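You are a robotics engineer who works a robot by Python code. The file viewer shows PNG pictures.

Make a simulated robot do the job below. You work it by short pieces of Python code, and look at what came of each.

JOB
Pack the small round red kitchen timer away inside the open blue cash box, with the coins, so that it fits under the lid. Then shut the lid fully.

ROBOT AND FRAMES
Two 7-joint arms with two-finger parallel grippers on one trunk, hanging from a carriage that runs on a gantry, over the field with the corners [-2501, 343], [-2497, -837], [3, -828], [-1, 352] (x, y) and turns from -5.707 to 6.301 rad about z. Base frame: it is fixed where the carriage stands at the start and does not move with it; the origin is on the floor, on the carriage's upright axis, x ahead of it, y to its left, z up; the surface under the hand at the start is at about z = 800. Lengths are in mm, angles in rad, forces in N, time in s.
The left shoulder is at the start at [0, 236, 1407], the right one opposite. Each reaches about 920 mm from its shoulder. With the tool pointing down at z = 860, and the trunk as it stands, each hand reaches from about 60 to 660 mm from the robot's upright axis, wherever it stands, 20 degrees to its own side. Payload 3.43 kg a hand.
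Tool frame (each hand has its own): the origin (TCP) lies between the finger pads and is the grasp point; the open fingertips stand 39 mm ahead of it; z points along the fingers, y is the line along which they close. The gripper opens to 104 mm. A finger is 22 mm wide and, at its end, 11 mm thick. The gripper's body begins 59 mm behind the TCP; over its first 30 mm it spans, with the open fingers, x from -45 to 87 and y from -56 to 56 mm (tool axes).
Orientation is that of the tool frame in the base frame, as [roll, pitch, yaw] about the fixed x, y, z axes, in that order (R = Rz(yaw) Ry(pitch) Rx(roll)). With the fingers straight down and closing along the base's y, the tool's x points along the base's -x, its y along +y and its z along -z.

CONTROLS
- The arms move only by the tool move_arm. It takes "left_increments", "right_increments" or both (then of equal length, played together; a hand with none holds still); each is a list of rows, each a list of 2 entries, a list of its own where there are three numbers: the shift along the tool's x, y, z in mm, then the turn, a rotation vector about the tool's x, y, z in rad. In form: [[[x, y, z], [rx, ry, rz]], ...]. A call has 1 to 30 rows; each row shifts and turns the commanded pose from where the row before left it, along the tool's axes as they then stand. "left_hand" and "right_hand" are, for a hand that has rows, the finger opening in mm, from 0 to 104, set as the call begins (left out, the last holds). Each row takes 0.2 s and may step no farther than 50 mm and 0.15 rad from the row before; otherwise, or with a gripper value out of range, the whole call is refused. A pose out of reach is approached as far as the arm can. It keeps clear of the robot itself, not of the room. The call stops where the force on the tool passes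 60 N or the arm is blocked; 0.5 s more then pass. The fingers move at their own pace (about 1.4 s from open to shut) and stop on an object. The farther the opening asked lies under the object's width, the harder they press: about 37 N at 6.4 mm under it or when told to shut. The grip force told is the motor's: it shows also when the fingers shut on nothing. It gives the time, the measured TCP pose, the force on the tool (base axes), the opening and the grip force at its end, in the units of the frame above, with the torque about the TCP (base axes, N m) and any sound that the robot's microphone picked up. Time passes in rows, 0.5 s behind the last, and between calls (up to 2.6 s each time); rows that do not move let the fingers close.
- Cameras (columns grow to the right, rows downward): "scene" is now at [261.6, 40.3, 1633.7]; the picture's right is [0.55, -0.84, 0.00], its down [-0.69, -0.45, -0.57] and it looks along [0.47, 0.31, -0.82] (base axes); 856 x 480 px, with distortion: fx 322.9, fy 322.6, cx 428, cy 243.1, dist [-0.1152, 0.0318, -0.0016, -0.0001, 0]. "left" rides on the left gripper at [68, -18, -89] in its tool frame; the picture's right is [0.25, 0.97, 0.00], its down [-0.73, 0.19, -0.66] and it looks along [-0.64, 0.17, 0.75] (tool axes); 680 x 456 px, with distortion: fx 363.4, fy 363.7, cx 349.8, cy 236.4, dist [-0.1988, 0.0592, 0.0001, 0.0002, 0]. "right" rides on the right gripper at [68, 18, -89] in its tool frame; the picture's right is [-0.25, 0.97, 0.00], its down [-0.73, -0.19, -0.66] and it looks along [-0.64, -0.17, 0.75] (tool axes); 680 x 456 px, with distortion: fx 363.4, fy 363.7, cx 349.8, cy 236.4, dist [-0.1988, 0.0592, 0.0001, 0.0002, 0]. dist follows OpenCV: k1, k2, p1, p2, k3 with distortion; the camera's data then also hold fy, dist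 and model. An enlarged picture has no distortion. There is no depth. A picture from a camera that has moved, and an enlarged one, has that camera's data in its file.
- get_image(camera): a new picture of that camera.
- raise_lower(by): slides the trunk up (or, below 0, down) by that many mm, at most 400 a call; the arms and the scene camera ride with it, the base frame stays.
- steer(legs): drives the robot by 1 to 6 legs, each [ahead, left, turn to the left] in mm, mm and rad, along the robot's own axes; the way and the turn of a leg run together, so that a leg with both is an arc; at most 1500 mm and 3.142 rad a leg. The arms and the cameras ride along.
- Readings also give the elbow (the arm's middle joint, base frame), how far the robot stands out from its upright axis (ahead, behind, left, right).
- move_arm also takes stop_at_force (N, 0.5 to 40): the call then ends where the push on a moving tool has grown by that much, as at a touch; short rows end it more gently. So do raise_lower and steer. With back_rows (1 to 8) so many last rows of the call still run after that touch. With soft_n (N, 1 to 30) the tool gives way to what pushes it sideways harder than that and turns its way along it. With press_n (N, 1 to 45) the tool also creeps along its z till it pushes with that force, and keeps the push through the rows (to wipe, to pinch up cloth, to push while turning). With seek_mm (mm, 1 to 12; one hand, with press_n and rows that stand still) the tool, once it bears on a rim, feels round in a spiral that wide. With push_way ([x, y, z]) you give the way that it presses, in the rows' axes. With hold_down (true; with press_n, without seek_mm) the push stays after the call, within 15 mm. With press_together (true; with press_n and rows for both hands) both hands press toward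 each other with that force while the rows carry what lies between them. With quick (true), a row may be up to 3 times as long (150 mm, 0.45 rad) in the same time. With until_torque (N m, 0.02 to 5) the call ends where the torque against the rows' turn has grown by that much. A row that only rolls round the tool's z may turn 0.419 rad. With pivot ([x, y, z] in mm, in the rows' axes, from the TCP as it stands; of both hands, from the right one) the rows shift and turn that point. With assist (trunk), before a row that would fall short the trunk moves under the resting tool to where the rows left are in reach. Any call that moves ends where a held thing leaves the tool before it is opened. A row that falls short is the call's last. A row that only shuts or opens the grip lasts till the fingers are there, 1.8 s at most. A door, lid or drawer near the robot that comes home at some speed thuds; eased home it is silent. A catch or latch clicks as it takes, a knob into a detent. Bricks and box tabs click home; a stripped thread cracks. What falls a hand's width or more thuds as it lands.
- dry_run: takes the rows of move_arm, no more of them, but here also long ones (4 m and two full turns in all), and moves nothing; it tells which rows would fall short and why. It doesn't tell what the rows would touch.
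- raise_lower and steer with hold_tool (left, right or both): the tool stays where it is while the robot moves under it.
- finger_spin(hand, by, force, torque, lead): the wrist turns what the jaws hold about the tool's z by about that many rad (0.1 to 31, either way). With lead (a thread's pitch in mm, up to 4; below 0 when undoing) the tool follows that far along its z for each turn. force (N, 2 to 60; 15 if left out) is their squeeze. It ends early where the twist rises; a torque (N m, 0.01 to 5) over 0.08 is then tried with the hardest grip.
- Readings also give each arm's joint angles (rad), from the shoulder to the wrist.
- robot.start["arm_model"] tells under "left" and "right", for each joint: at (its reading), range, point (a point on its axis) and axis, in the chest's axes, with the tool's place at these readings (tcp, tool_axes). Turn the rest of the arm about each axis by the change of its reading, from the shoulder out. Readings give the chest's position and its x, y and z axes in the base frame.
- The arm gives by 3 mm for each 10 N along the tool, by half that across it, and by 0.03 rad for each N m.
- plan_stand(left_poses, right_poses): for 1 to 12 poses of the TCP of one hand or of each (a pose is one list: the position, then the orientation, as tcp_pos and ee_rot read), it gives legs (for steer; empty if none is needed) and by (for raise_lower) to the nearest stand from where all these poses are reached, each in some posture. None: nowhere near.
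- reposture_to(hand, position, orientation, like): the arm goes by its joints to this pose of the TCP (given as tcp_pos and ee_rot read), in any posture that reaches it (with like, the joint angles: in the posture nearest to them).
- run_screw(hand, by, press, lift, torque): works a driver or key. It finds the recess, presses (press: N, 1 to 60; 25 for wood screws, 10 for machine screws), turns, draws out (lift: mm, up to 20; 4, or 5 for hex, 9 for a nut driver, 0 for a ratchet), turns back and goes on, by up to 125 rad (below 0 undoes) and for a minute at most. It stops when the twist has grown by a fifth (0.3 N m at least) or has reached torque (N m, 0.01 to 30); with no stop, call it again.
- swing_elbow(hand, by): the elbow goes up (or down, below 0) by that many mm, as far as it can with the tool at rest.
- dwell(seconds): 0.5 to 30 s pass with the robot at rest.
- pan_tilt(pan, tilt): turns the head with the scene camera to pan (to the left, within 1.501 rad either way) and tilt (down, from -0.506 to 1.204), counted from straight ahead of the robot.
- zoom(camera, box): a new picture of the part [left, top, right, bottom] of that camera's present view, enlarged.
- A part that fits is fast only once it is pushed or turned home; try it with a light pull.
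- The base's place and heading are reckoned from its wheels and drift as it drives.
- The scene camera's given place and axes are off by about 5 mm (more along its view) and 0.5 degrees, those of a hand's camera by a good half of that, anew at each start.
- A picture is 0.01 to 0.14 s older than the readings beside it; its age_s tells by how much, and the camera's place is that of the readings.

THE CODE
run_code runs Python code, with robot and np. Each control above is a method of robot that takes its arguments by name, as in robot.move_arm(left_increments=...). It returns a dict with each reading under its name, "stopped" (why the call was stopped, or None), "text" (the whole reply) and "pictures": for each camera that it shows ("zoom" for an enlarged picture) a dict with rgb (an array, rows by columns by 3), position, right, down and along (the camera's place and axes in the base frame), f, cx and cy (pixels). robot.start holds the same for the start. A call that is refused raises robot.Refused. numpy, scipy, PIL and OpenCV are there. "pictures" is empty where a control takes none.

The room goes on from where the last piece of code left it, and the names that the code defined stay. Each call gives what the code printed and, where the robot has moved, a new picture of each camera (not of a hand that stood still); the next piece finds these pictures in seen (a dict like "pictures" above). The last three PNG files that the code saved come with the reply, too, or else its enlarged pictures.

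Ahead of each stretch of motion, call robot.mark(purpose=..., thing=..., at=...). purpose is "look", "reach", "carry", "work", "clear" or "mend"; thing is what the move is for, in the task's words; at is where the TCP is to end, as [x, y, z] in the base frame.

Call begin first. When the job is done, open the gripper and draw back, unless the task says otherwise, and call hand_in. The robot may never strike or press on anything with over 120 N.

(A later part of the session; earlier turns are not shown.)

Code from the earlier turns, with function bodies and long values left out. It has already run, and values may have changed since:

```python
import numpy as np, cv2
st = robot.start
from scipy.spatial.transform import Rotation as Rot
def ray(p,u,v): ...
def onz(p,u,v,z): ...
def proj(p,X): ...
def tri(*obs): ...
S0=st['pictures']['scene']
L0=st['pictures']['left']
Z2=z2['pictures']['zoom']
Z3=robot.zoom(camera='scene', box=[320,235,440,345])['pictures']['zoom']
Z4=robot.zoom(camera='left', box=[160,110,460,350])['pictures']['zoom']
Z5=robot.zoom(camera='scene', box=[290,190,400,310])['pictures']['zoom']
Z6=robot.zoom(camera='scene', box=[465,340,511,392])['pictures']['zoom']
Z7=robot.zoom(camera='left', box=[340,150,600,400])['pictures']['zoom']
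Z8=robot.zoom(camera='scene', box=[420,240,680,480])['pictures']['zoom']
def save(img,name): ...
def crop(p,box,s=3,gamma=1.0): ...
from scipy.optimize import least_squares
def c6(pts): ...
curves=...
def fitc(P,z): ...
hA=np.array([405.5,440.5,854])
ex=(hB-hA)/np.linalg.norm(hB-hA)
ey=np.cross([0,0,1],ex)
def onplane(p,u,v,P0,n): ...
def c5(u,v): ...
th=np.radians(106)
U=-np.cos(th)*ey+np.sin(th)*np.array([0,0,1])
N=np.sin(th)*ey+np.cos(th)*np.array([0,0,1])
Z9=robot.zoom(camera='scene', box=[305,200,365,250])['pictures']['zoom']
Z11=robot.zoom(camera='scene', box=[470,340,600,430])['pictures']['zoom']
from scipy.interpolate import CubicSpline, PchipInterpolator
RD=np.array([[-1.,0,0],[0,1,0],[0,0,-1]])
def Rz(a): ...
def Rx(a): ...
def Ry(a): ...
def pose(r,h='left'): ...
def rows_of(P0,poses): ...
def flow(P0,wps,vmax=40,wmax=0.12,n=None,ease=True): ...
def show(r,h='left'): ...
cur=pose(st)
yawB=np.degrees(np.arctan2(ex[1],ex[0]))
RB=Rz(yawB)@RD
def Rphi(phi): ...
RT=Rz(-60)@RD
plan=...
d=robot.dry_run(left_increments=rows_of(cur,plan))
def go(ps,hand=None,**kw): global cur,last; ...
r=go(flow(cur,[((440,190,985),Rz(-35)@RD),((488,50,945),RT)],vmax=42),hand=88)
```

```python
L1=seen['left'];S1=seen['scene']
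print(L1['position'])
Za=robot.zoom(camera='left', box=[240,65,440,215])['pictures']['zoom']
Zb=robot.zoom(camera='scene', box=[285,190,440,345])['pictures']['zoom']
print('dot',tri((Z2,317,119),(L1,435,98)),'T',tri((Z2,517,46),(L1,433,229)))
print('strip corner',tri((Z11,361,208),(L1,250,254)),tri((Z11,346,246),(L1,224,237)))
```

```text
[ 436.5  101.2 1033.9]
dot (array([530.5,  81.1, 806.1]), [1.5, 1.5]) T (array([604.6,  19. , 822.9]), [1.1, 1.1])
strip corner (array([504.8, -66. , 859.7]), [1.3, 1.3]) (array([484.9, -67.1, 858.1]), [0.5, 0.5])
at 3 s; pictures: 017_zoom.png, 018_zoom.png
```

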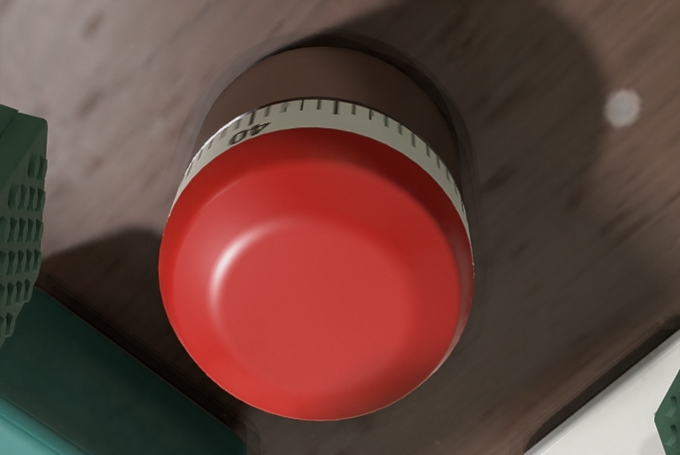

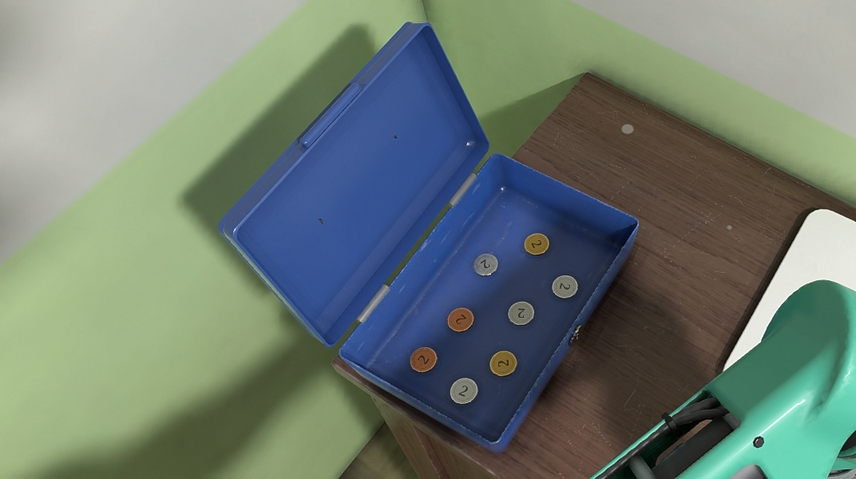

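```python
curvesA={'base':[(205,115),(235,78),(280,53),(325,46),(375,57),(420,85),(450,122)],
'bandlo':[(190,165),(220,129),(260,107),(310,98),(360,105),(410,129),(445,165)],
'bandhi':[(172,208),(200,168),(250,138),(310,127),(370,138),(420,165),(455,207)],
'shoulder':[(190,240),(225,190),(270,165),(320,158),(380,172),(430,208),(455,255)],
'flat':[(216,300),(228,255),(260,228),(310,220),(370,240),(410,295),(400,345)],
'outline':[(159,270),(175,335),(220,388),(320,420),(400,400),(455,345),(473,275)]}
def fitp(p,P,z):
    Q=np.array([onz(p,u,v,z)[:2] for u,v in P])
    r=least_squares(lambda a:np.linalg.norm(Q-a[:2],axis=1)-a[2],[*Q.mean(0),30])
    return r.x
for k in curvesA:
    print(k)
    for z in (800,805,825,835,845,855,860,865): print('  ',z,fitp(Za,curvesA[k],z).round(1),fitp(Z6,c6(curves[k]),z).round(1))
print(onz(Za,623,107,800),onz(Z6,278,51,800),onz(Za,623,107,803),onz(Z6,278,51,803))
```

```text
base
   800 [500.5  21.   32.6] [495.8  22.3  30.3]
   805 [499.1  22.7  31.9] [494.3  22.4  30.1]
   825 [493.6  29.6  29.1] [488.7  22.8  29.4]
   835 [490.9  33.   27.7] [485.9  23.   29. ]
   845 [488.2  36.4  26.3] [483.1  23.2  28.7]
   855 [485.4  39.9  24.9] [480.3  23.5  28.3]
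   860 [484.1  41.6  24.2] [478.9  23.6  28.1]
   865 [482.7  43.3  23.5] [477.5  23.7  28. ]
bandlo
   800 [509.3   8.8  36.6] [506.2  21.3  32.3]
   805 [507.8  10.8  35.8] [504.7  21.4  32.1]
   825 [501.6  18.7  32.7] [498.8  21.9  31.3]
   835 [498.4  22.7  31.1] [495.9  22.1  30.9]
   845 [495.3  26.6  29.6] [493.   22.3  30.5]
   855 [492.2  30.6  28. ] [490.   22.6  30.2]
   860 [490.7  32.5  27.2] [488.6  22.7  30. ]
   865 [489.1  34.5  26.4] [487.1  22.8  29.8]
bandhi
   800 [515.2   1.2  39.7] [510.5  21.   32.5]
   805 [513.6   3.3  38.9] [509.   21.1  32.3]
   825 [506.8  11.9  35.5] [503.   21.6  31.5]
   835 [503.5  16.1  33.8] [500.   21.8  31.1]
   845 [500.1  20.4  32.1] [497.1  22.   30.7]
   855 [496.7  24.7  30.4] [494.1  22.3  30.3]
   860 [495.   26.8  29.5] [492.6  22.4  30.2]
   865 [493.4  29.   28.7] [491.1  22.5  30. ]
shoulder
   800 [517.9   0.2  35.1] [513.6  21.4  29.6]
   805 [516.1   2.4  34.3] [512.   21.5  29.5]
   825 [509.2  11.   31.3] [506.   22.   28.7]
   835 [505.7  15.3  29.8] [503.   22.2  28.4]
   845 [502.2  19.7  28.3] [500.   22.5  28. ]
   855 [498.7  24.   26.8] [496.9  22.7  27.7]
   860 [497.   26.1  26.1] [495.4  22.8  27.5]
   865 [495.3  28.3  25.3] [493.9  22.9  27.3]
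flat
   800 [519.5  -5.2  25.1] [514.8  20.5  19.9]
   805 [517.8  -2.9  24.6] [513.3  20.6  19.8]
   825 [510.7   6.2  22.5] [507.2  21.   19.3]
   835 [507.1  10.7  21.4] [504.2  21.3  19.1]
   845 [503.6  15.3  20.3] [501.1  21.5  18.9]
   855 [500.   19.8  19.2] [498.1  21.8  18.6]
   860 [498.2  22.1  18.7] [496.6  21.9  18.5]
   865 [496.5  24.4  18.2] [495.1  22.   18.4]
outline
   800 [516.8  -0.7  39.7] [511.3  21.1  32.8]
   805 [515.1   1.5  38.8] [509.8  21.2  32.6]
   825 [508.2  10.2  35.5] [503.9  21.6  31.8]
   835 [504.8  14.6  33.8] [500.9  21.9  31.4]
   845 [501.4  18.9  32.1] [497.9  22.1  31. ]
   855 [497.9  23.3  30.4] [494.9  22.3  30.7]
   860 [496.2  25.4  29.5] [493.4  22.4  30.5]
   865 [494.5  27.6  28.7] [491.9  22.6  30.3]
[534.353  82.091 800.   ] [530.885  80.931 800.   ] [533.098  82.336 803.   ] [529.916  80.785 803.   ]
at 3 s; pictures: none, as the robot has not moved
```

```python
cur=(pose(last)[0],cur[1])
robot.mark(purpose='reach',thing='red kitchen timer',at=[498.5,22.5,849])
r=go(flow(cur,[((497,26,910),RT),((498.5,22.5,849),RT)],vmax=22))
if r['stopped'] is None and np.linalg.norm(r['left_contact_force'])<4:
    r=go([cur]*2,hand=57)
```

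```text
t 4.7 stopped None
  tcp_pos [498.7, 22.9, 848.7]
  ee_rot [-3.14, 0.002, 2.094]
  contact_force [-0.2, 0.4, 0.7]
  moment [0.03, -0.02, -0.02]
  gripper_width 87.9
  finger_force 0.0
  joint angles [-0.401, 0.401, 0.072, 1.019, 2.58, 1.803, 1.934]
  elbow [157.4, 167.5, 1128.8]
t 6.4 stopped None
  tcp_pos [498.5, 23.0, 848.5]
  ee_rot [3.141, 0.002, 2.094]
  contact_force [0.3, -0.6, -0.1]
  moment [-0.01, -0.02, 0.02]
  gripper_width 61.6
  finger_force 21.4
  joint angles [-0.403, 0.4, 0.072, 1.019, 2.58, 1.801, 1.934]
  elbow [156.4, 171.4, 1131.9]
at 6 s; pictures: scene, left
```

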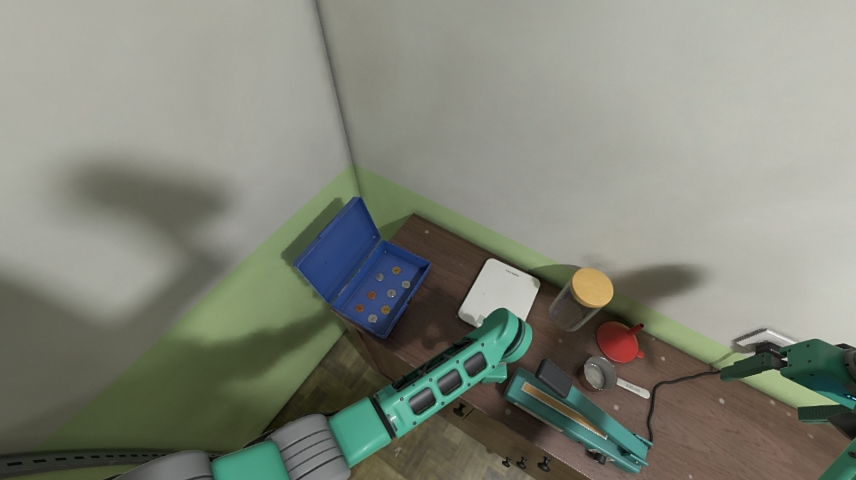

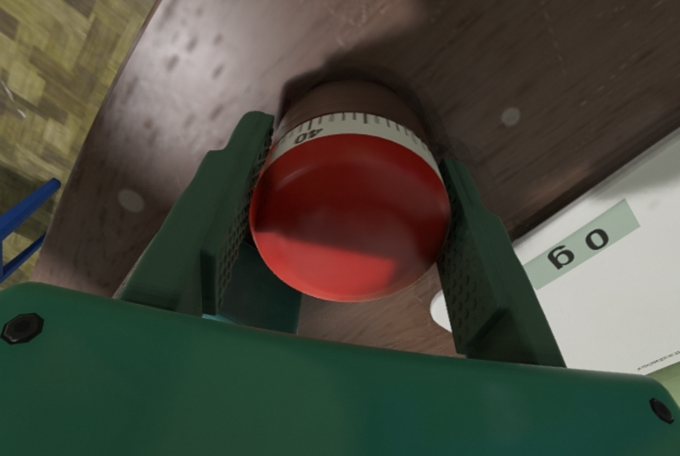

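```python
robot.mark(purpose='carry',thing='red kitchen timer',at=[510,353,854])
r=go(flow(cur,[((498.5,30,900),RT),((502,130,950),Rz(-42)@RD),((508,300,950),Rz(-5)@RD),((510,352,920),RB)],vmax=36))
```

```text
t 9.8 stopped None
  tcp_pos [509.1, 351.4, 918.8]
  ee_rot [-3.141, 0.0, -3.077]
  contact_force [0.2, -0.4, -1.5]
  moment [0.01, 0.0, -0.01]
  gripper_width 61.6
  finger_force 21.3
  joint angles [0.223, 0.253, 0.194, 1.258, 2.421, 2.108, 2.262]
  elbow [138.6, 266.8, 1119.0]
at 10 s; pictures: scene, left
```

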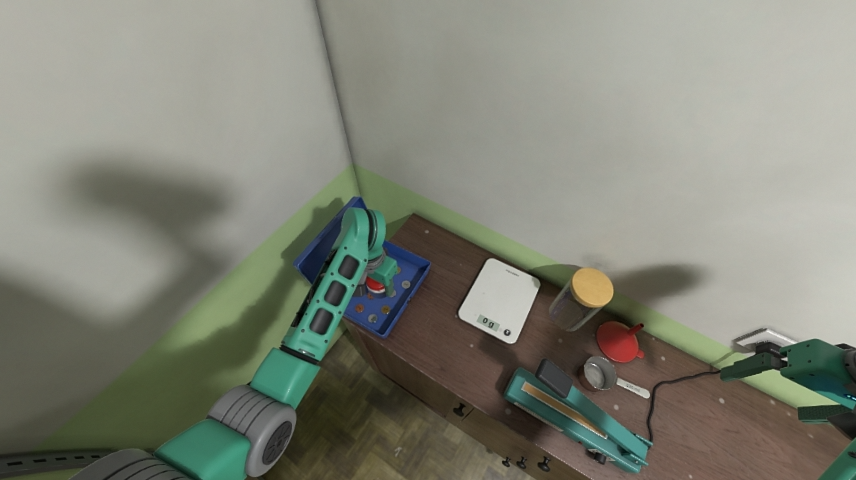

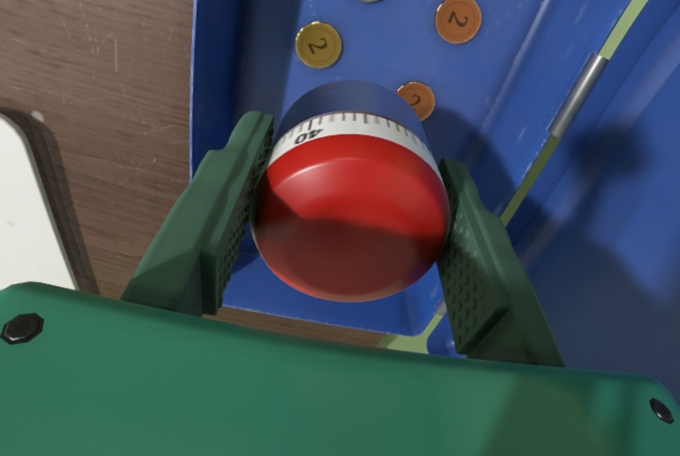

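```python
L2=seen['left']
print('gold1',tri((Z4,225,174),(L2,318,45)),tri((Z4,225,174),(L2,318,45),(Z3,455,319)),onz(L2,318,45,805))
print('cop1',tri((Z4,354,143),(L2,458,20)),tri((Z4,354,143),(L2,458,20),(Z3,342,314)),onz(L2,458,20,805))
print('cop2',tri((Z4,331,214),(L2,415,101)),onz(L2,415,101,805))
print('hinge1 near',tri((Z4,458,202),(L2,601,56)),'far',tri((Z4,442,264),(L2,554,134)))
print('front rim',[onz(L2,u,v,852) for u,v in ((193,5),(190,100),(190,175))])
print('far rim',[onz(L2,u,v,852) for u,v in ((225,306),(400,333))])
Zc=robot.zoom(camera='left', box=[420,0,680,200])['pictures']['zoom']
Zd=robot.zoom(camera='left', box=[130,0,400,200])['pictures']['zoom']
```

```text
gold1 (array([486.9, 327.3, 807. ]), [0.0, 0.0]) (array([487.3, 327.2, 806.7]), [0.1, 0.3, 0.4]) [487.327 327.2   805.   ]
cop1 (array([450.7, 391. , 806.2]), [0.1, 0.1]) (array([450.9, 390.9, 805.7]), [0.1, 0.4, 0.4]) [450.837 391.482 805.   ]
cop2 (array([498.7, 387.1, 808.5]), [0.1, 0.1]) [499.705 388.15  805.   ]
hinge1 near (array([436.8, 440.5, 856.9]), [0.6, 0.6]) far (array([476.1, 443.7, 856.1]), [1.2, 1.2])
front rim [array([474.819, 275.696, 852.   ]), array([515.406, 278.543, 852.   ]), array([556.008, 281.272, 852.   ])]
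far rim [array([659.002, 309.167, 852.   ]), array([649.211, 438.231, 852.   ])]
at 10 s; pictures: 024_zoom.png, 025_zoom.png
```

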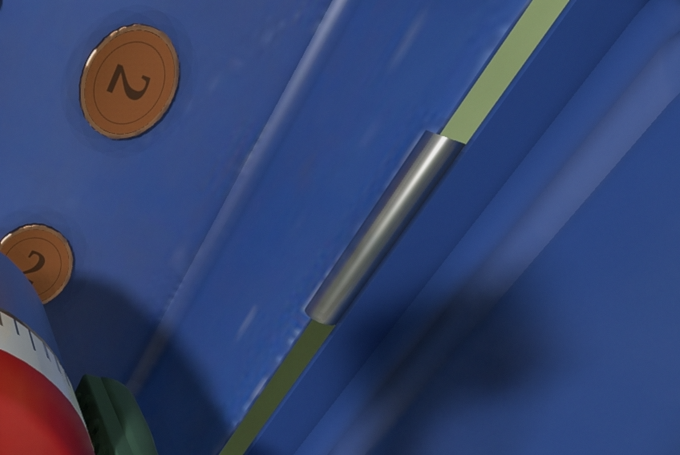

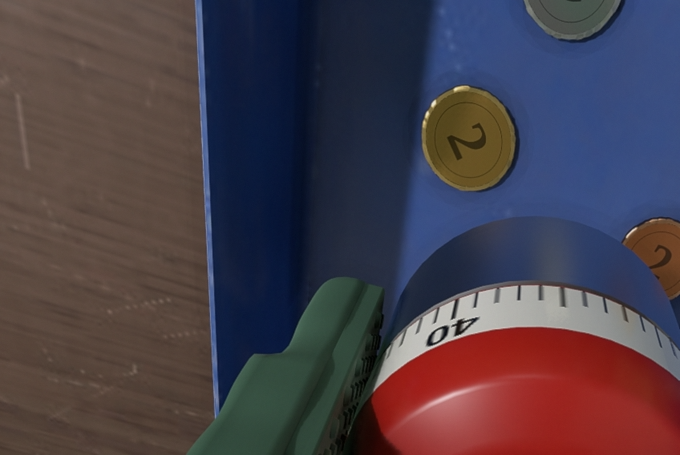

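```python
cur=(pose(last)[0],cur[1])
robot.mark(purpose='carry',thing='red kitchen timer',at=[507,354,852])
r=go(flow(cur,[((507,354,862),RB)],vmax=20))
if r['stopped'] is None:
    r=go([(np.array([507,354,z]),RB) for z in np.arange(859,847,-2.0)],stop_at_force=3)
```

```text
t 11.0 stopped None
  tcp_pos [507.5, 354.6, 864.1]
  ee_rot [-3.141, 0.0, -3.077]
  contact_force [0.1, 0.6, -1.9]
  moment [-0.04, 0.06, 0.02]
  gripper_width 61.6
  finger_force 21.2
  joint angles [0.23, 0.295, 0.108, 1.161, 2.531, 1.902, 2.365]
  elbow [139.0, 269.8, 1117.0]
t 12.7 stopped stopped in row 6 (left hand): the force on the tool changed by as much as was asked; the commanded pose now lies on the row's line, as far along as the tool got
  tcp_pos [510.6, 354.2, 857.7]
  ee_rot [3.141, 0.0, -3.077]
  contact_force [1.0, 0.2, -1.8]
  moment [0.0, -0.05, -0.03]
  gripper_width 61.6
  finger_force 21.0
  joint angles [0.229, 0.311, 0.094, 1.134, 2.548, 1.868, 2.382]
  elbow [145.3, 268.6, 1118.9]
at 13 s; pictures: scene, left
```

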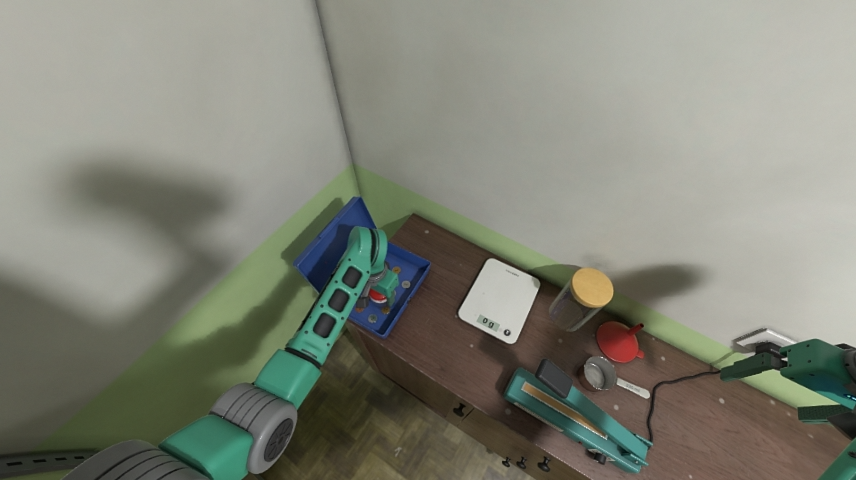

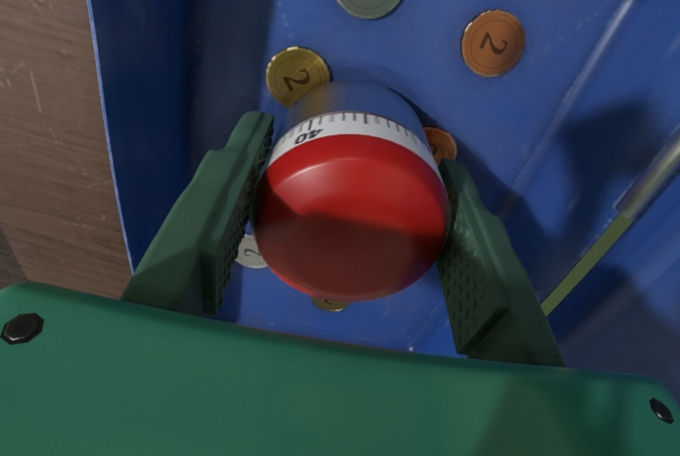

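```python
cur=(pose(last)[0],RB)
r=go([(np.array([509.3,354.2,855.6]),RB),(np.array([508.5,354.2,854]),RB),(np.array([508.5,354.2,853.2]),RB)])
```

```text
t 13.6 stopped None
  tcp_pos [510.4, 354.3, 857.4]
  ee_rot [-3.14, 0.003, -3.079]
  contact_force [-0.9, -1.8, 6.5]
  moment [-0.07, 0.0, 0.0]
  gripper_width 61.6
  finger_force 21.4
  joint angles [0.23, 0.305, 0.096, 1.138, 2.55, 1.864, 2.382]
  elbow [140.8, 266.9, 1116.9]
at 14 s; pictures: scene
```

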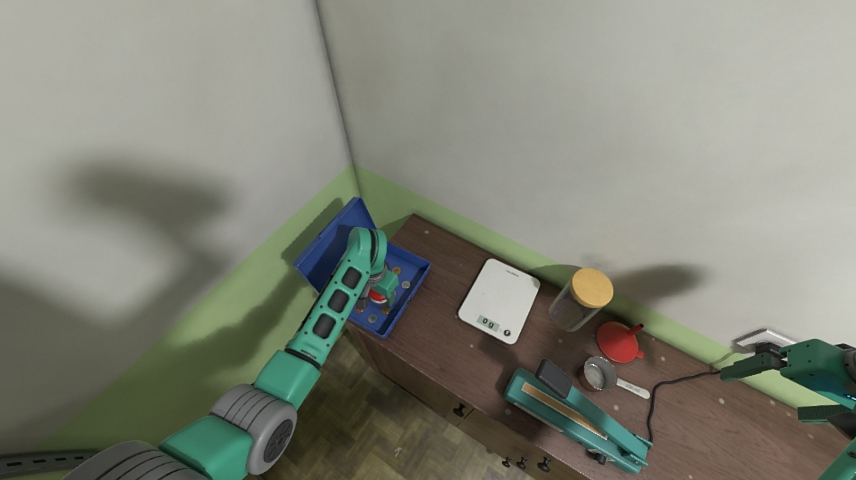

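```python
robot.mark(purpose='clear',thing='red kitchen timer',at=[510,356,930])
r=go([cur],hand=78)
cur=(pose(last)[0],RB)
H=np.array([526.3,446.3,856.0]);EZ=np.array([0,0,1.])
def lidpt(th,u,n,x=0):
    t=np.radians(th)
    return H+x*ex+u*(-np.cos(t)*ey+np.sin(t)*EZ)+n*(np.sin(t)*ey+np.cos(t)*EZ)
print(lidpt(106,174,5),lidpt(106,167,0),lidpt(106,160,26))
if r['left_gripper_width']>74:
    robot.mark(purpose='reach',thing='lid of the blue cash box',at=[508,502,1084])
    r=go(flow(cur,[((509,355,925),RB),((509,385,1030),RB),((508,440,1082),RB),((508,497,1086),RB)],vmax=38))
```

```text
t 15.2 stopped None
  tcp_pos [510.4, 354.3, 857.5]
  ee_rot [-3.14, 0.001, -3.079]
  contact_force [-0.7, -0.2, 0.4]
  moment [-0.04, 0.0, -0.02]
  gripper_width 77.9
  finger_force 0.1
  joint angles [0.23, 0.309, 0.096, 1.136, 2.55, 1.866, 2.382]
  elbow [140.8, 270.3, 1118.9]
[ 522.833  498.953 1021.881] [ 523.276  492.232 1016.531] [ 521.761  515.246 1002.635]
t 17.6 stopped None
  tcp_pos [505.2, 497.8, 1079.9]
  ee_rot [-3.139, 0.001, -3.079]
  contact_force [0.1, 0.3, 0.3]
  moment [-0.03, 0.01, 0.0]
  gripper_width 77.9
  finger_force 0.1
  joint angles [0.48, 0.401, 0.45, 1.129, 2.07, 2.615, 1.651]
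  elbow [186.2, 332.0, 1178.7]
at 18 s; pictures: scene, left
```

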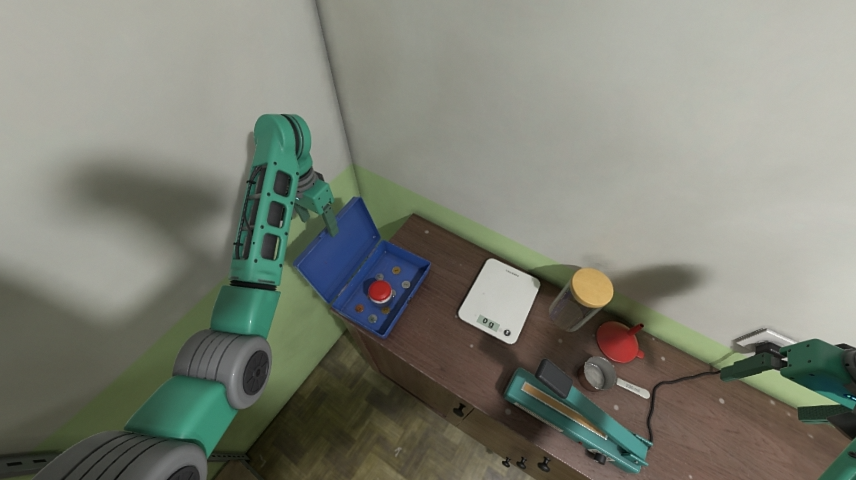

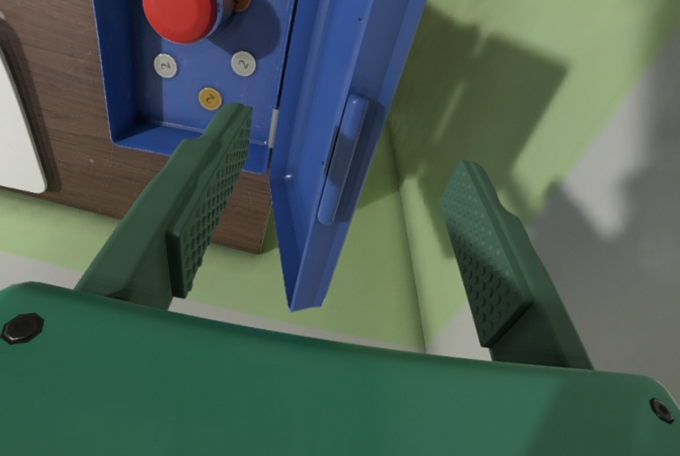

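```python
L3=seen['left'];S3=seen['scene']
print(L3['position'])
Ze=robot.zoom(camera='left', box=[280,70,430,240])['pictures']['zoom']
Zf=robot.zoom(camera='left', box=[240,220,390,320])['pictures']['zoom']
Zg=robot.zoom(camera='scene', box=[335,250,435,340])['pictures']['zoom']
```

```text
[ 439.9  475.9 1168.8]
at 18 s; pictures: 034_zoom.png, 035_zoom.png, 036_zoom.png
```

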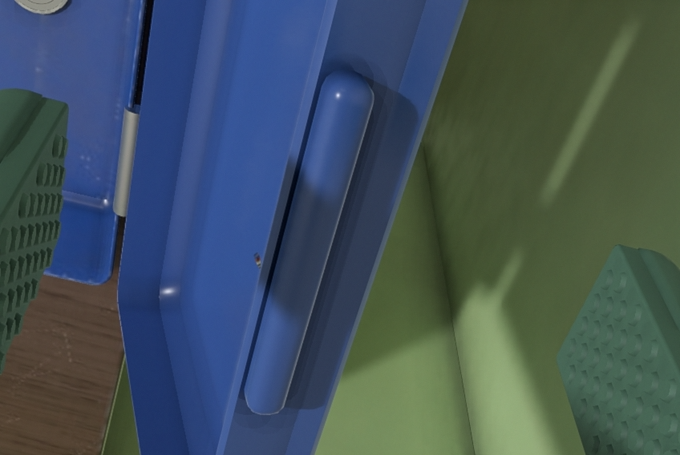

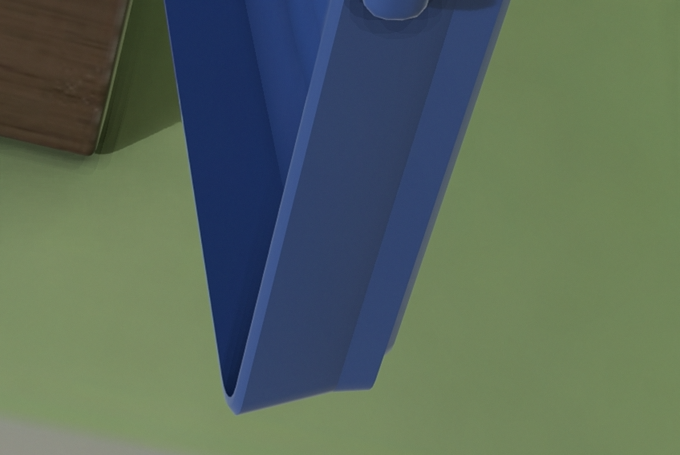

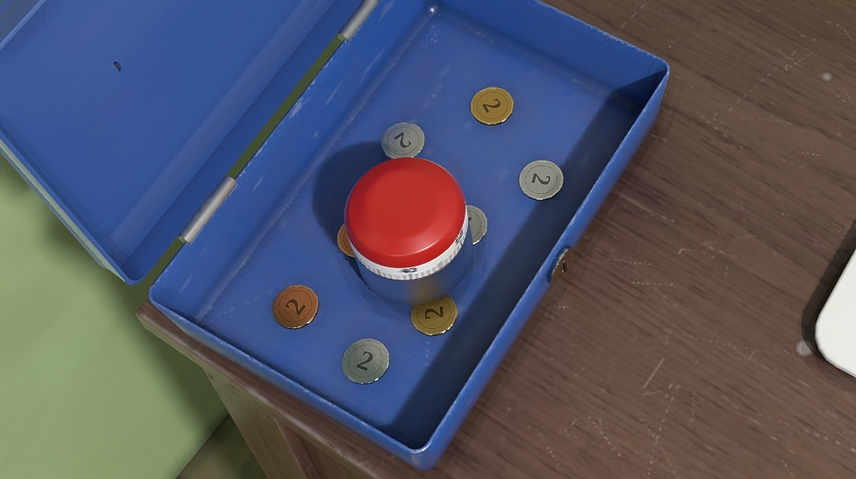

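```python
def yz(X): d=np.array(X)-H; return np.array([d@ey,d[2]])
def line2d(p,uvs):
    # a line along the hinge seen in picture p -> ray in the (ey,z) plane
    a=[]
    for u,v in uvs:
        o,d=ray(p,u,v); a.append(np.degrees(np.arctan2(d[2],d@ey)))
    return yz(o),np.array(a)
def cross(l1,l2):
    (o1,a1),(o2,a2)=l1,l2
    d1=np.array([np.cos(np.radians(a1.mean())),np.sin(np.radians(a1.mean()))]);d2=np.array([np.cos(np.radians(a2.mean())),np.sin(np.radians(a2.mean()))])
    t=np.linalg.solve(np.c_[d1,-d2],o2-o1);return o1+t[0]*d1
def un(P,th):
    t=np.radians(th);return np.array([P@[-np.cos(t),np.sin(t)],P@[np.sin(t),np.cos(t)]])
Lrim=line2d(Ze,[(335,10),(287,200),(226,450)]);Srim=line2d(Z9,[(200,470),(470,180),(640,0)])
Lrim2=line2d(Zf,[(342,5),(290,210),(240,405)])
print(Lrim,Lrim2,Srim)
P=cross(Lrim,Srim);print('rim outer',P,np.linalg.norm(P),np.degrees(np.arctan2(P[1],-P[0])))
Ltop=line2d(Ze,[(424,5),(403,80),(287,440)]);Stop=line2d(Z9,[(160,470),(255,372),(480,130),(590,15)])
print(Ltop,Stop);P=cross(Ltop,Stop);print('wall top',P,un(P,106.3))
Lsil=line2d(Ze,[(468,2),(395,220),(318,452)]);Ssil=line2d(Z9,[(133,479),(380,205),(578,0)])
print(Lsil,Ssil);P=cross(Lsil,Ssil);print('silhouette',P,un(P,106.3))
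LtA=line2d(Ze,[(318,100),(280,250),(246,390)]);LtB=line2d(Ze,[(373,105),(330,255),(287,400)])
StA=line2d(Z9,[(302,362),(385,272),(464,187)]);StB=line2d(Z9,[(280,338),(360,250),(436,168)])
print(LtA,LtB,StA,StB)
for a,na in ((LtA,'A'),(LtB,'B')):
    for b,nb in ((StA,'A'),(StB,'B')):
        P=cross(a,b);print(na,nb,un(P,106.3))
print('tab ends',tri((Ze,346,85),(Z9,287,353)),tri((Ze,265,405),(Z9,452,174)))
print('far corner',tri((Zf,237,413),(Z5,*c5(548,38))),'rivet far',tri((Ze,258,260),(Z9,571,327)))
print('hinge2',tri((Ze,130,110),(Z3,383,95)),tri((Ze,121,215),(Z3,414,52)))
print('gold2',tri((L3,210,98),(Z3,503,150)),onz(L3,210,98,806.5))
print('front rim',[ (yz(onz(L3,u,v,853))) for u,v in ((94,5),(111,140))],[ (yz(onz(L2,u,v,853))) for u,v in ((193,5),(190,175))],[yz(onz(Zg,u,v,853)) for u,v in ((440,432),(660,85))])
P=cross(line2d(L2,[(193,5),(190,100),(190,175)]),line2d(L3,[(94,5),(111,140)]));print(P)
P=cross(line2d(Zd,[(196,5),(205,200),(215,410)]),line2d(Zg,[(432,440),(545,268),(664,80)]));print(P)
```

```text
(array([ 35.212, 312.8  ]), array([-85.542, -85.582, -85.486])) (array([ 35.212, 312.8  ]), array([-85.637, -85.692, -85.789])) (array([-387.733,  777.7  ]), array([-54.785, -54.82 , -54.88 ]))
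rim outer [ 47.088 160.659] 167.41706542019054 106.33545122641158
(array([ 35.212, 312.8  ]), array([-80.682, -80.562, -80.918])) (array([-387.733,  777.7  ]), array([-54.262, -54.311, -54.309, -54.352]))
wall top [ 61.411 152.449] [163.558  16.155]
(array([ 35.212, 312.8  ]), array([-78.346, -78.322, -78.233])) (array([-387.733,  777.7  ]), array([-54.021, -53.894, -53.977]))
silhouette [ 68.927 149.99 ] [163.306  24.06 ]
(array([ 35.212, 312.8  ]), array([-85.217, -85.219, -85.11 ])) (array([ 35.212, 312.8  ]), array([-81.871, -81.804, -81.829])) (array([-387.733,  777.7  ]), array([-54.817, -54.817, -54.826])) (array([-387.733,  777.7  ]), array([-54.223, -54.195, -54.189]))
A A [166.45   1.49]
A B [181.234  -4.22 ]
B A [154.121  16.978]
B B [170.55    9.503]
tab ends (array([ 490.5,  495.7, 1017.6]), [0.2, 0.2]) (array([ 556.5,  500.6, 1018.5]), [1.2, 1.2])
far corner (array([ 644.2,  499.8, 1016. ]), [1.2, 1.2]) rivet far (array([575. , 499.2, 930. ]), [0.8, 0.8])
hinge2 (array([576.7, 449.4, 852.3]), [0.9, 0.9]) (array([615.5, 453.3, 853.7]), [1.6, 1.6])
gold2 (array([605.5, 375.8, 805.1]), [0.2, 0.2]) [605.129 376.215 806.5  ]
front rim [array([-164.632,   -3.   ]), array([-165.557,   -3.   ])] [array([-166.491,   -3.   ]), array([-166.262,   -3.   ])] [array([-167.776,   -3.   ]), array([-165.631,   -3.   ])]
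[-168.031   -7.629]
[-166.427   -3.7  ]
at 18 s; pictures: none, as the robot has not moved
```

```python
Wf=46.;XF=-21.
def phi_of(th): return float(np.interp(th,[0,10,30,60,90,110],[35,38,48,66,84,91]))
def fork(th,d,phi=None,w=None,x=None):
    phi=phi_of(th) if phi is None else phi; w=Wf if w is None else w; x=XF if x is None else x
    R=Rphi(phi); a=R[:,2]; b=R[:,1]
    return lidpt(th,167.4,0,x)+a*(d-39)+b*w/2, R
for th in (110,90,60,30,10,0): print(th,fork(th,18)[0],fork(th,18)[1][:,1])
def path_arc(t0,t1,n,d0,d1,ease=0.6):
    t=np.arange(1,n+1)/n; t=(1-ease)*t+ease*(0.5-0.5*np.cos(np.pi*t))
    return [fork(t0+(t1-t0)*x,d0+(d1-d0)*x) for x in t]
cur=(pose(last)[0],RB)
pA=fork(102.3,20,phi=90)
print(pA[0])
ps1=flow(cur,[pA],vmax=13)
ps2=path_arc(102.3,58,11,20,18)
print(robot.dry_run(left_increments=rows_of(cur,ps1+ps2+[fork(t,10) for t in (45,30,15,0,-8)]))['text'])
print(len(ps1),[np.round(np.linalg.norm(r[0]),1) for r in rows_of(cur,ps1+ps2)])
# pad tip in tool frame from the hand camera
p,R=pose(last)
for nm,uv,s in (('front tip a',(67,103),-1),('front tip b',(62,205),-1),('back tip a',(617,246),1),('back tip b',(558,355),1)):
    X=onplane(Ze,*uv,p+R[:,1]*s*39,R[:,1]);print(nm,R.T@(X-p))
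```

```text
110 [ 500.049  525.363 1033.9  ] [-0.066  0.998 -0.017]
90 [ 503.987  465.555 1046.689] [-0.065  0.992  0.105]
60 [ 510.025  373.844 1029.512] [-0.06   0.912  0.407]
30 [514.67  303.295 970.696] [-0.049  0.742  0.669]
10 [516.333 278.037 916.122] [-0.04   0.614  0.788]
0 [516.606 273.881 886.886] [-0.038  0.572  0.819]
[ 501.492  503.455 1038.557]
every row is in reach
4 [np.float64(7.9), np.float64(13.1), np.float64(13.1), np.float64(7.9), np.float64(7.4), np.float64(9.8), np.float64(12.6), np.float64(14.9), np.float64(16.6), np.float64(17.0), np.float64(16.5), np.float64(15.0), np.float64(12.8), np.float64(10.0), np.float64(6.7)]
front tip a [ 13.993 -39.     30.953]
front tip b [ -2.029 -39.     33.284]
back tip a [13.668 39.    29.681]
back tip b [-6.51  39.    30.288]
at 18 s; pictures: scene
```

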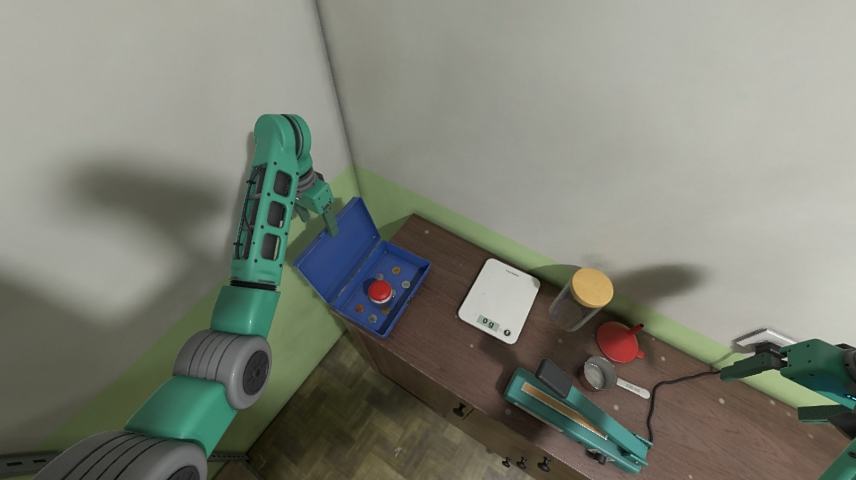

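```python
robot.mark(purpose='reach',thing='lid of the blue cash box',at=pA[0].round().tolist())
r=go(flow(cur,[pA],vmax=10),hand=Wf)
if r['stopped'] is None and np.linalg.norm(r['left_contact_force'])<3:
    robot.mark(purpose='work',thing='lid of the blue cash box',at=ps2[-1][0].round().tolist())
    r=go(path_arc(102.3,58,13,20,18))
    print(ps2[-1][0]); print(r['text'][-300:])
```

```text
t 19.1 stopped None
  tcp_pos [501.0, 504.0, 1036.7]
  ee_rot [-3.14, 0.001, -3.079]
  contact_force [0.7, -0.3, -0.6]
  moment [-0.02, -0.02, 0.01]
  gripper_width 45.8
  finger_force 0.1
  joint angles [0.492, 0.394, 0.349, 1.161, 2.199, 2.447, 1.77]
  elbow [176.0, 330.6, 1163.4]
t 22.0 stopped None
  tcp_pos [512.7, 366.1, 1030.7]
  ee_rot [2.69, 0.002, -3.069]
  contact_force [-4.5, -4.2, 12.3]
  moment [0.34, 0.1, 0.14]
  gripper_width 45.6
  finger_force 0.2
  joint angles [0.073, 0.201, 0.379, 1.332, 1.759, 2.395, 2.08]
  elbow [149.6, 246.7, 1134.0]
[ 510.393  368.248 1026.758]
ut the tool's z of: [5.411, -0.873]
trunk travel left (down, up): [-500.0, 140.0]
robot x, y, heading: [-0.1, 3.2, -0.002]
stands out: [678.0, 94.0, 411.0, 460.0]
chest position: [-0.2, -0.1, 1406.5]
chest axes: [[1.0, 0.0, 0.0001], [0.0, 1.0, 0.0], [-0.0001, 0.0, 1.0]]
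head pan, tilt: [0.578, 0.97]
at 22 s; pictures: scene, left
```

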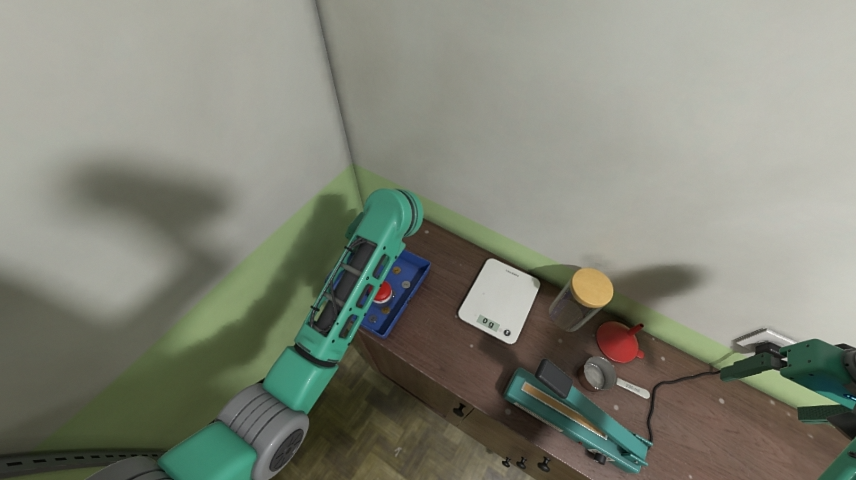

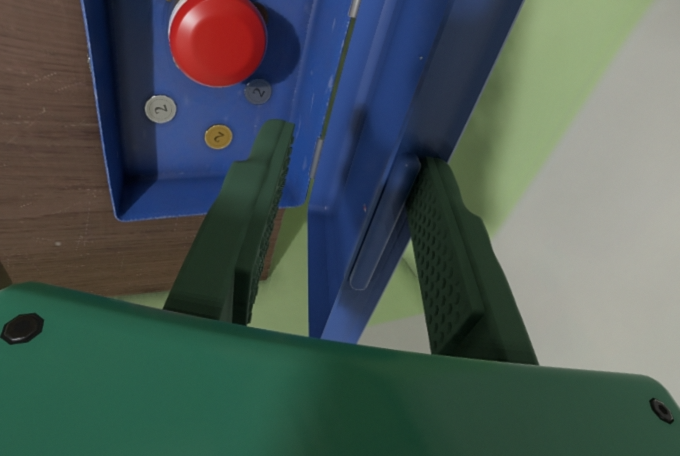

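```python
L4=seen['left'];S4=seen['scene']
Zh=robot.zoom(camera='left', box=[320,110,520,310])['pictures']['zoom']
Zi=robot.zoom(camera='scene', box=[335,230,445,345])['pictures']['zoom']
print('gold2',onz(L4,218,137,806.5),'sil3',onz(L4,160,109,806.5),'sil4',onz(L4,258,92,806.5))
print('rim far front',onz(L4,116,219,853),'far hinge',onz(L4,308,204,853))
im=L4['rgb'].copy()
for th,col in ((60,(255,0,0)),(65,(255,255,0)),(70,(0,255,0))):
    pts=proj(L4,[lidpt(th,167.4,0,x) for x in np.linspace(-100,120,30)])
    for u,v in pts: cv2.circle(im,(int(u),int(v)),1,col,-1)
    for u,v in proj(L4,[lidpt(th,169,6,x) for x in (-32.5,33.7)]): cv2.circle(im,(int(u),int(v)),3,col,1)
for u,v in proj(L4,[lidpt(0,0,0,x) for x in np.linspace(-120,120,25)]): cv2.circle(im,(int(u),int(v)),1,(255,255,255),-1)
p,R=pose(last)
for s in (-1,1):
    for xx in (-11,11):
        for zz in (30,39):
            u,v=proj(L4,p+R@np.array([xx,s*22.8,zz]))[0]; cv2.circle(im,(int(u),int(v)),1,(255,0,255) if zz==39 else (0,255,255),-1)
save(cv2.resize(im,None,fx=1.8,fy=1.8,interpolation=cv2.INTER_CUBIC),'o1.png')
save(Zh['rgb'],'o2.png');save(Zi['rgb'],'o3.png')
```

```text
gold2 [606.122 374.424 806.5  ] sil3 [582.453 323.801 806.5  ] sil4 [560.627 403.087 806.5  ]
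rim far front [657.164 287.415 853.   ] far hinge [648.322 457.244 853.   ]
at 22 s; pictures: o1.png, o2.png, o3.png
```

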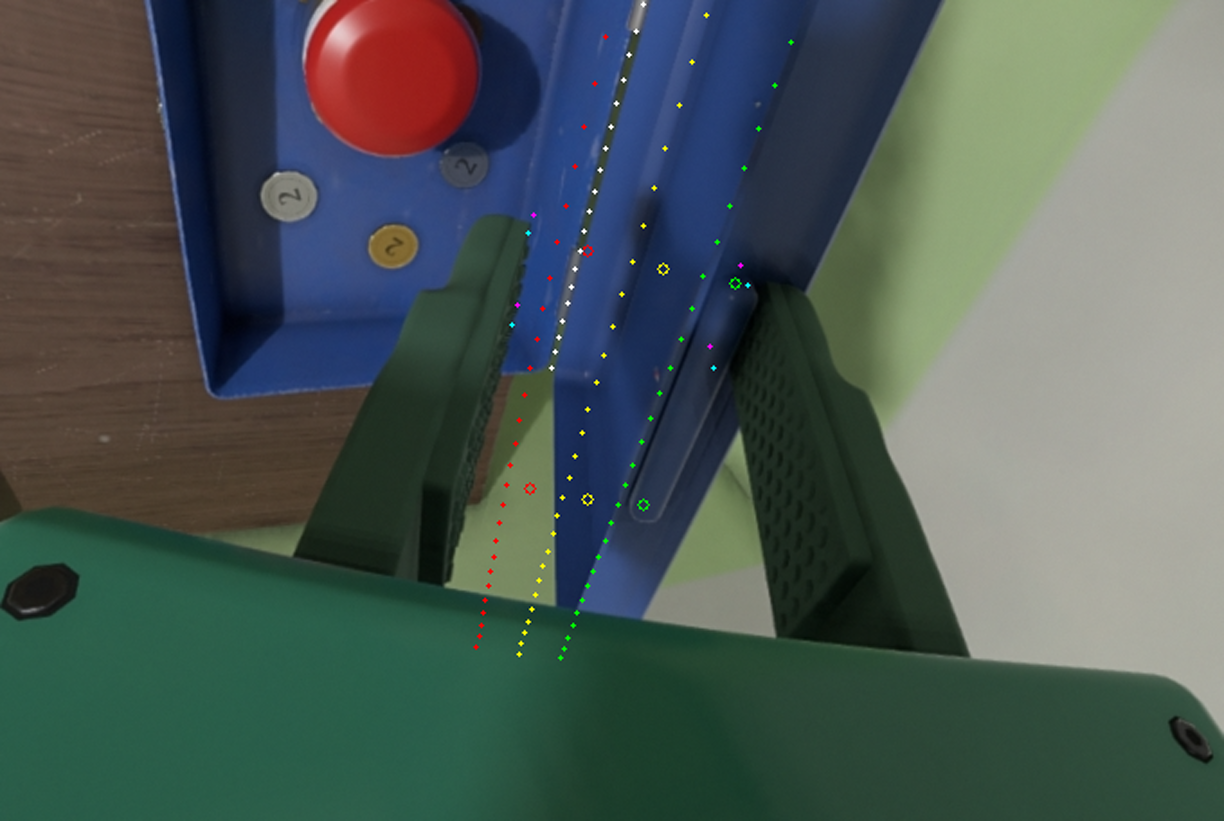

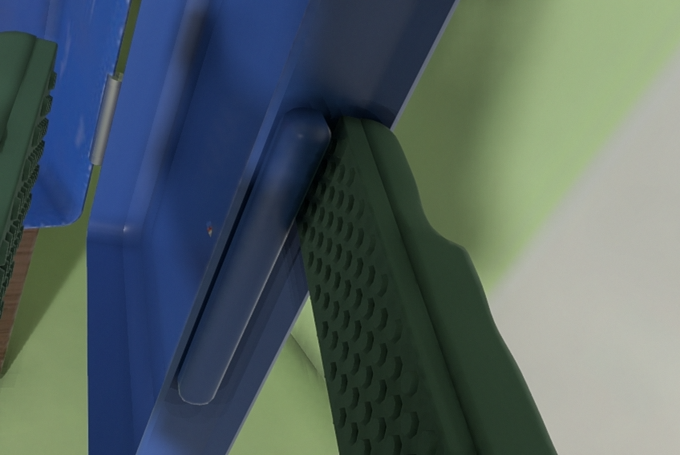

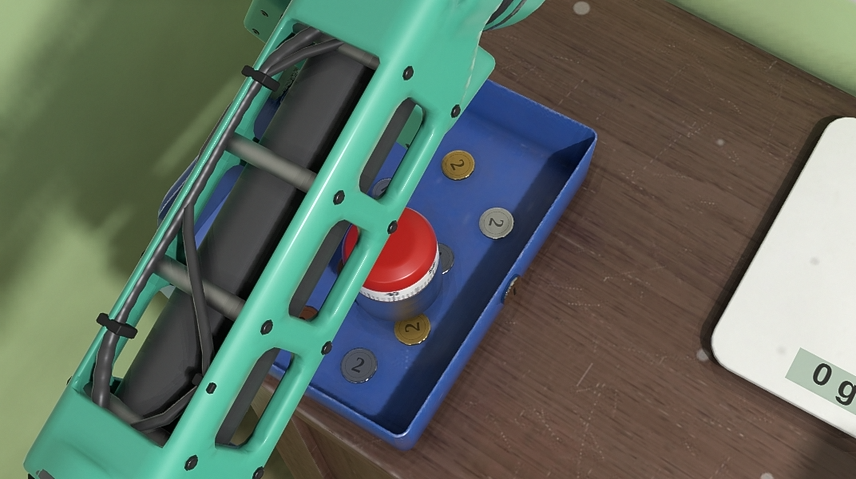

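```python
def toolcam(Z,p,R):
    q=dict(Z); q['position']=R.T@(np.array(Z['position'])-p)
    for k in ('right','down','along'): q[k]=R.T@np.array(Z[k])
    return q
p,R=pose(last)
base=toolcam(Zh,p,R); print({k:base[k] for k in ('position','right','down','along')})
def tc(Z,shift):
    q=dict(Z)
    for k in ('right','down','along'): q[k]=base[k]
    q['position']=base['position']-np.array([0,shift,0]); return q
print('front a',tri((tc(Za,-87.9/2),46,120),(tc(Ze,-77.9/2),67,103),(tc(Zd,-61.6/2),384,287),(tc(Zh,-45.6/2),57,42)))
print('back a',tri((tc(Za,87.9/2),675,370),(tc(Ze,77.9/2),617,246),(tc(Zh,45.6/2),341,118)))
print('back a 104',tri((tc(L0,52),486,163),(tc(Ze,77.9/2),617,246),(tc(Zh,45.6/2),341,118)))
print('back b',tri((tc(Za,87.9/2),654,416),(tc(Ze,77.9/2),558,355),(tc(L0,52),464,206)))
print('back outer',tri((tc(Z7,52),364,34),(tc(Ze,77.9/2),662,252),(tc(Zh,45.6/2),388,126)))
print('back a z7',tri((tc(Z7,52),345,32),(tc(Ze,77.9/2),617,246),(tc(Zh,45.6/2),341,118)))
print('back b z7',tri((tc(Z7,52),305,96),(tc(Ze,77.9/2),558,355)))
Zj=robot.zoom(camera='left', box=[220,100,340,220])['pictures']['zoom']
Zk=robot.zoom(camera='left', box=[380,135,480,235])['pictures']['zoom']
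```

```text
{'position': array([ 68.293, -17.235, -89.534]), 'right': array([ 0.25 ,  0.968, -0.001]), 'down': array([-0.731,  0.188, -0.656]), 'along': array([-0.635,  0.164,  0.755])}
front a (array([14.1,  0. , 33.4]), [1.5, 0.8, 0.4, 1.8])
back a (array([16.8, -4.8, 16.9]), [6.5, 3.8, 3.8])
back a 104 (array([ 6.7,  9.3, 48.1]), [2.1, 0.6, 2.5])
back b (array([-17. ,  10.1,  50.7]), [0.4, 0.4, 0.1])
back outer (array([-1.7, 27.8, 68.9]), [2.7, 0.9, 3.1])
back a z7 (array([ 7.2,  8.9, 47.1]), [2.3, 0.5, 2.6])
back b z7 (array([-15.6,   9.6,  50.6]), [1.5, 1.5])
at 22 s; pictures: 044_zoom.png, 045_zoom.png
```

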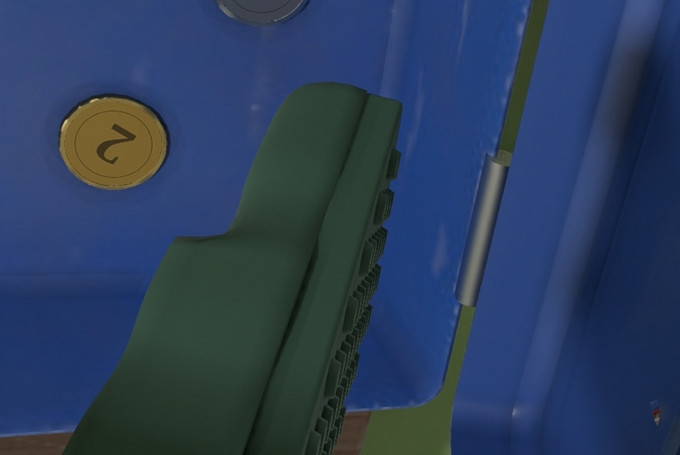

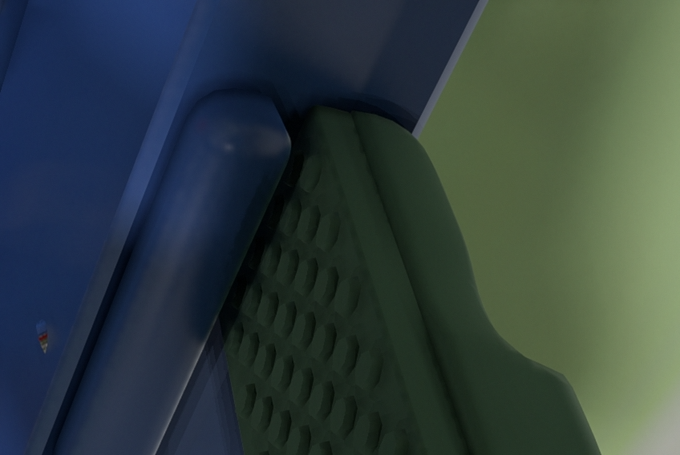

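```python
def nomcam(Z):
    q=dict(Z)
    for k in ('right','down','along'): q[k]=base[k]
    q['position']=np.array([68.,-18,-89]); return q
Y=np.array([0,1.,0]);Xa=np.array([1.,0,0])
for nm,Z,uv,y in (('back a 104',Z7,(345,32),52),('back b 104',Z7,(305,96),52),('back a 88',L1,(470,161),44),('back b 88',Za,(654,416),44),('back a 78',Ze,(617,246),39),('back b 78',Ze,(558,355),39),('back a 46',Zk,(316,107),22.8),
   ('front a 104',L0,(220,96),-52),('front a 88',Za,(46,120),-44),('front a 78',Ze,(67,103),-39),('front a 62',Zd,(384,287),-30.8),('front a 46',Zj,(402,101),-22.8)):
    s=np.sign(y)
    print(nm,[onplane(nomcam(Z),*uv,Y*(y+s*e),Y).round(1) for e in (0,1.5,3)], onplane(nomcam(Z),*uv,Xa*(10 if ' a ' in nm else -10),Xa).round(1))
# lid's front wall in the tool frame now
for n in (0,10,16,24): print(n,R.T@(lidpt(70.3,167.4-0.2*n,n,-21)-p))
```

```text
back a 104 [array([14.5, 52. , 35.3]), array([13.4, 53.5, 38. ]), array([12.3, 55. , 40.6])] [10.  57.9 45.9]
back b 104 [array([-5.8, 52. , 36.7]), array([-7.4, 53.5, 39.4]), array([-8.9, 55. , 42.1])] [-10.   56.   43.9]
back a 88 [array([14.3, 44. , 33.1]), array([13. , 45.5, 36. ]), array([11.7, 47. , 39. ])] [10.  48.9 42.8]
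back b 88 [array([-6.1, 44. , 33.5]), array([-7.9, 45.5, 36.5]), array([-9.7, 47. , 39.4])] [-10.   47.2  39.9]
back a 78 [array([15. , 39. , 30.2]), array([13.6, 40.5, 33.3]), array([12.3, 42. , 36.5])] [10.  44.4 41.5]
back b 78 [array([-5.3, 39. , 31. ]), array([-7.3, 40.5, 34.2]), array([-9.2, 42. , 37.3])] [-10.   42.6  38.7]
back a 46 [array([16.1, 22.8, 22.7]), array([14.2, 24.3, 26.8]), array([12.3, 25.8, 30.9])] [10.  27.6 35.8]
front a 104 [array([ 15.5, -52. ,  35.7]), array([ 13.2, -53.5,  41.2]), array([ 10.9, -55. ,  46.7])] [ 10.  -55.6  48.8]
front a 88 [array([ 15.7, -44. ,  33. ]), array([ 12.7, -45.5,  40.1]), array([  9.7, -47. ,  47.1])] [ 10.  -46.8  46.4]
front a 78 [array([ 16.4, -39. ,  29.8]), array([ 12.7, -40.5,  38.3]), array([  9. , -42. ,  46.8])] [ 10.  -41.6  44.5]
front a 62 [array([ 16.3, -30.8,  27. ]), array([ 10.3, -32.3,  40.6]), array([  4.2, -33.8,  54.2])] [ 10.  -32.4  41.3]
front a 46 [array([ 21.1, -22.8,  13.5]), array([  6.5, -24.3,  45.5]), array([ -8.2, -25.8,  77.5])] [ 10.  -23.9  37.8]
0 [ 2.039 12.981 25.294]
10 [ 1.967 22.707 28.358]
16 [ 1.924 28.543 30.197]
24 [ 1.866 36.325 32.648]
at 22 s; pictures: none, as the robot has not moved
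```

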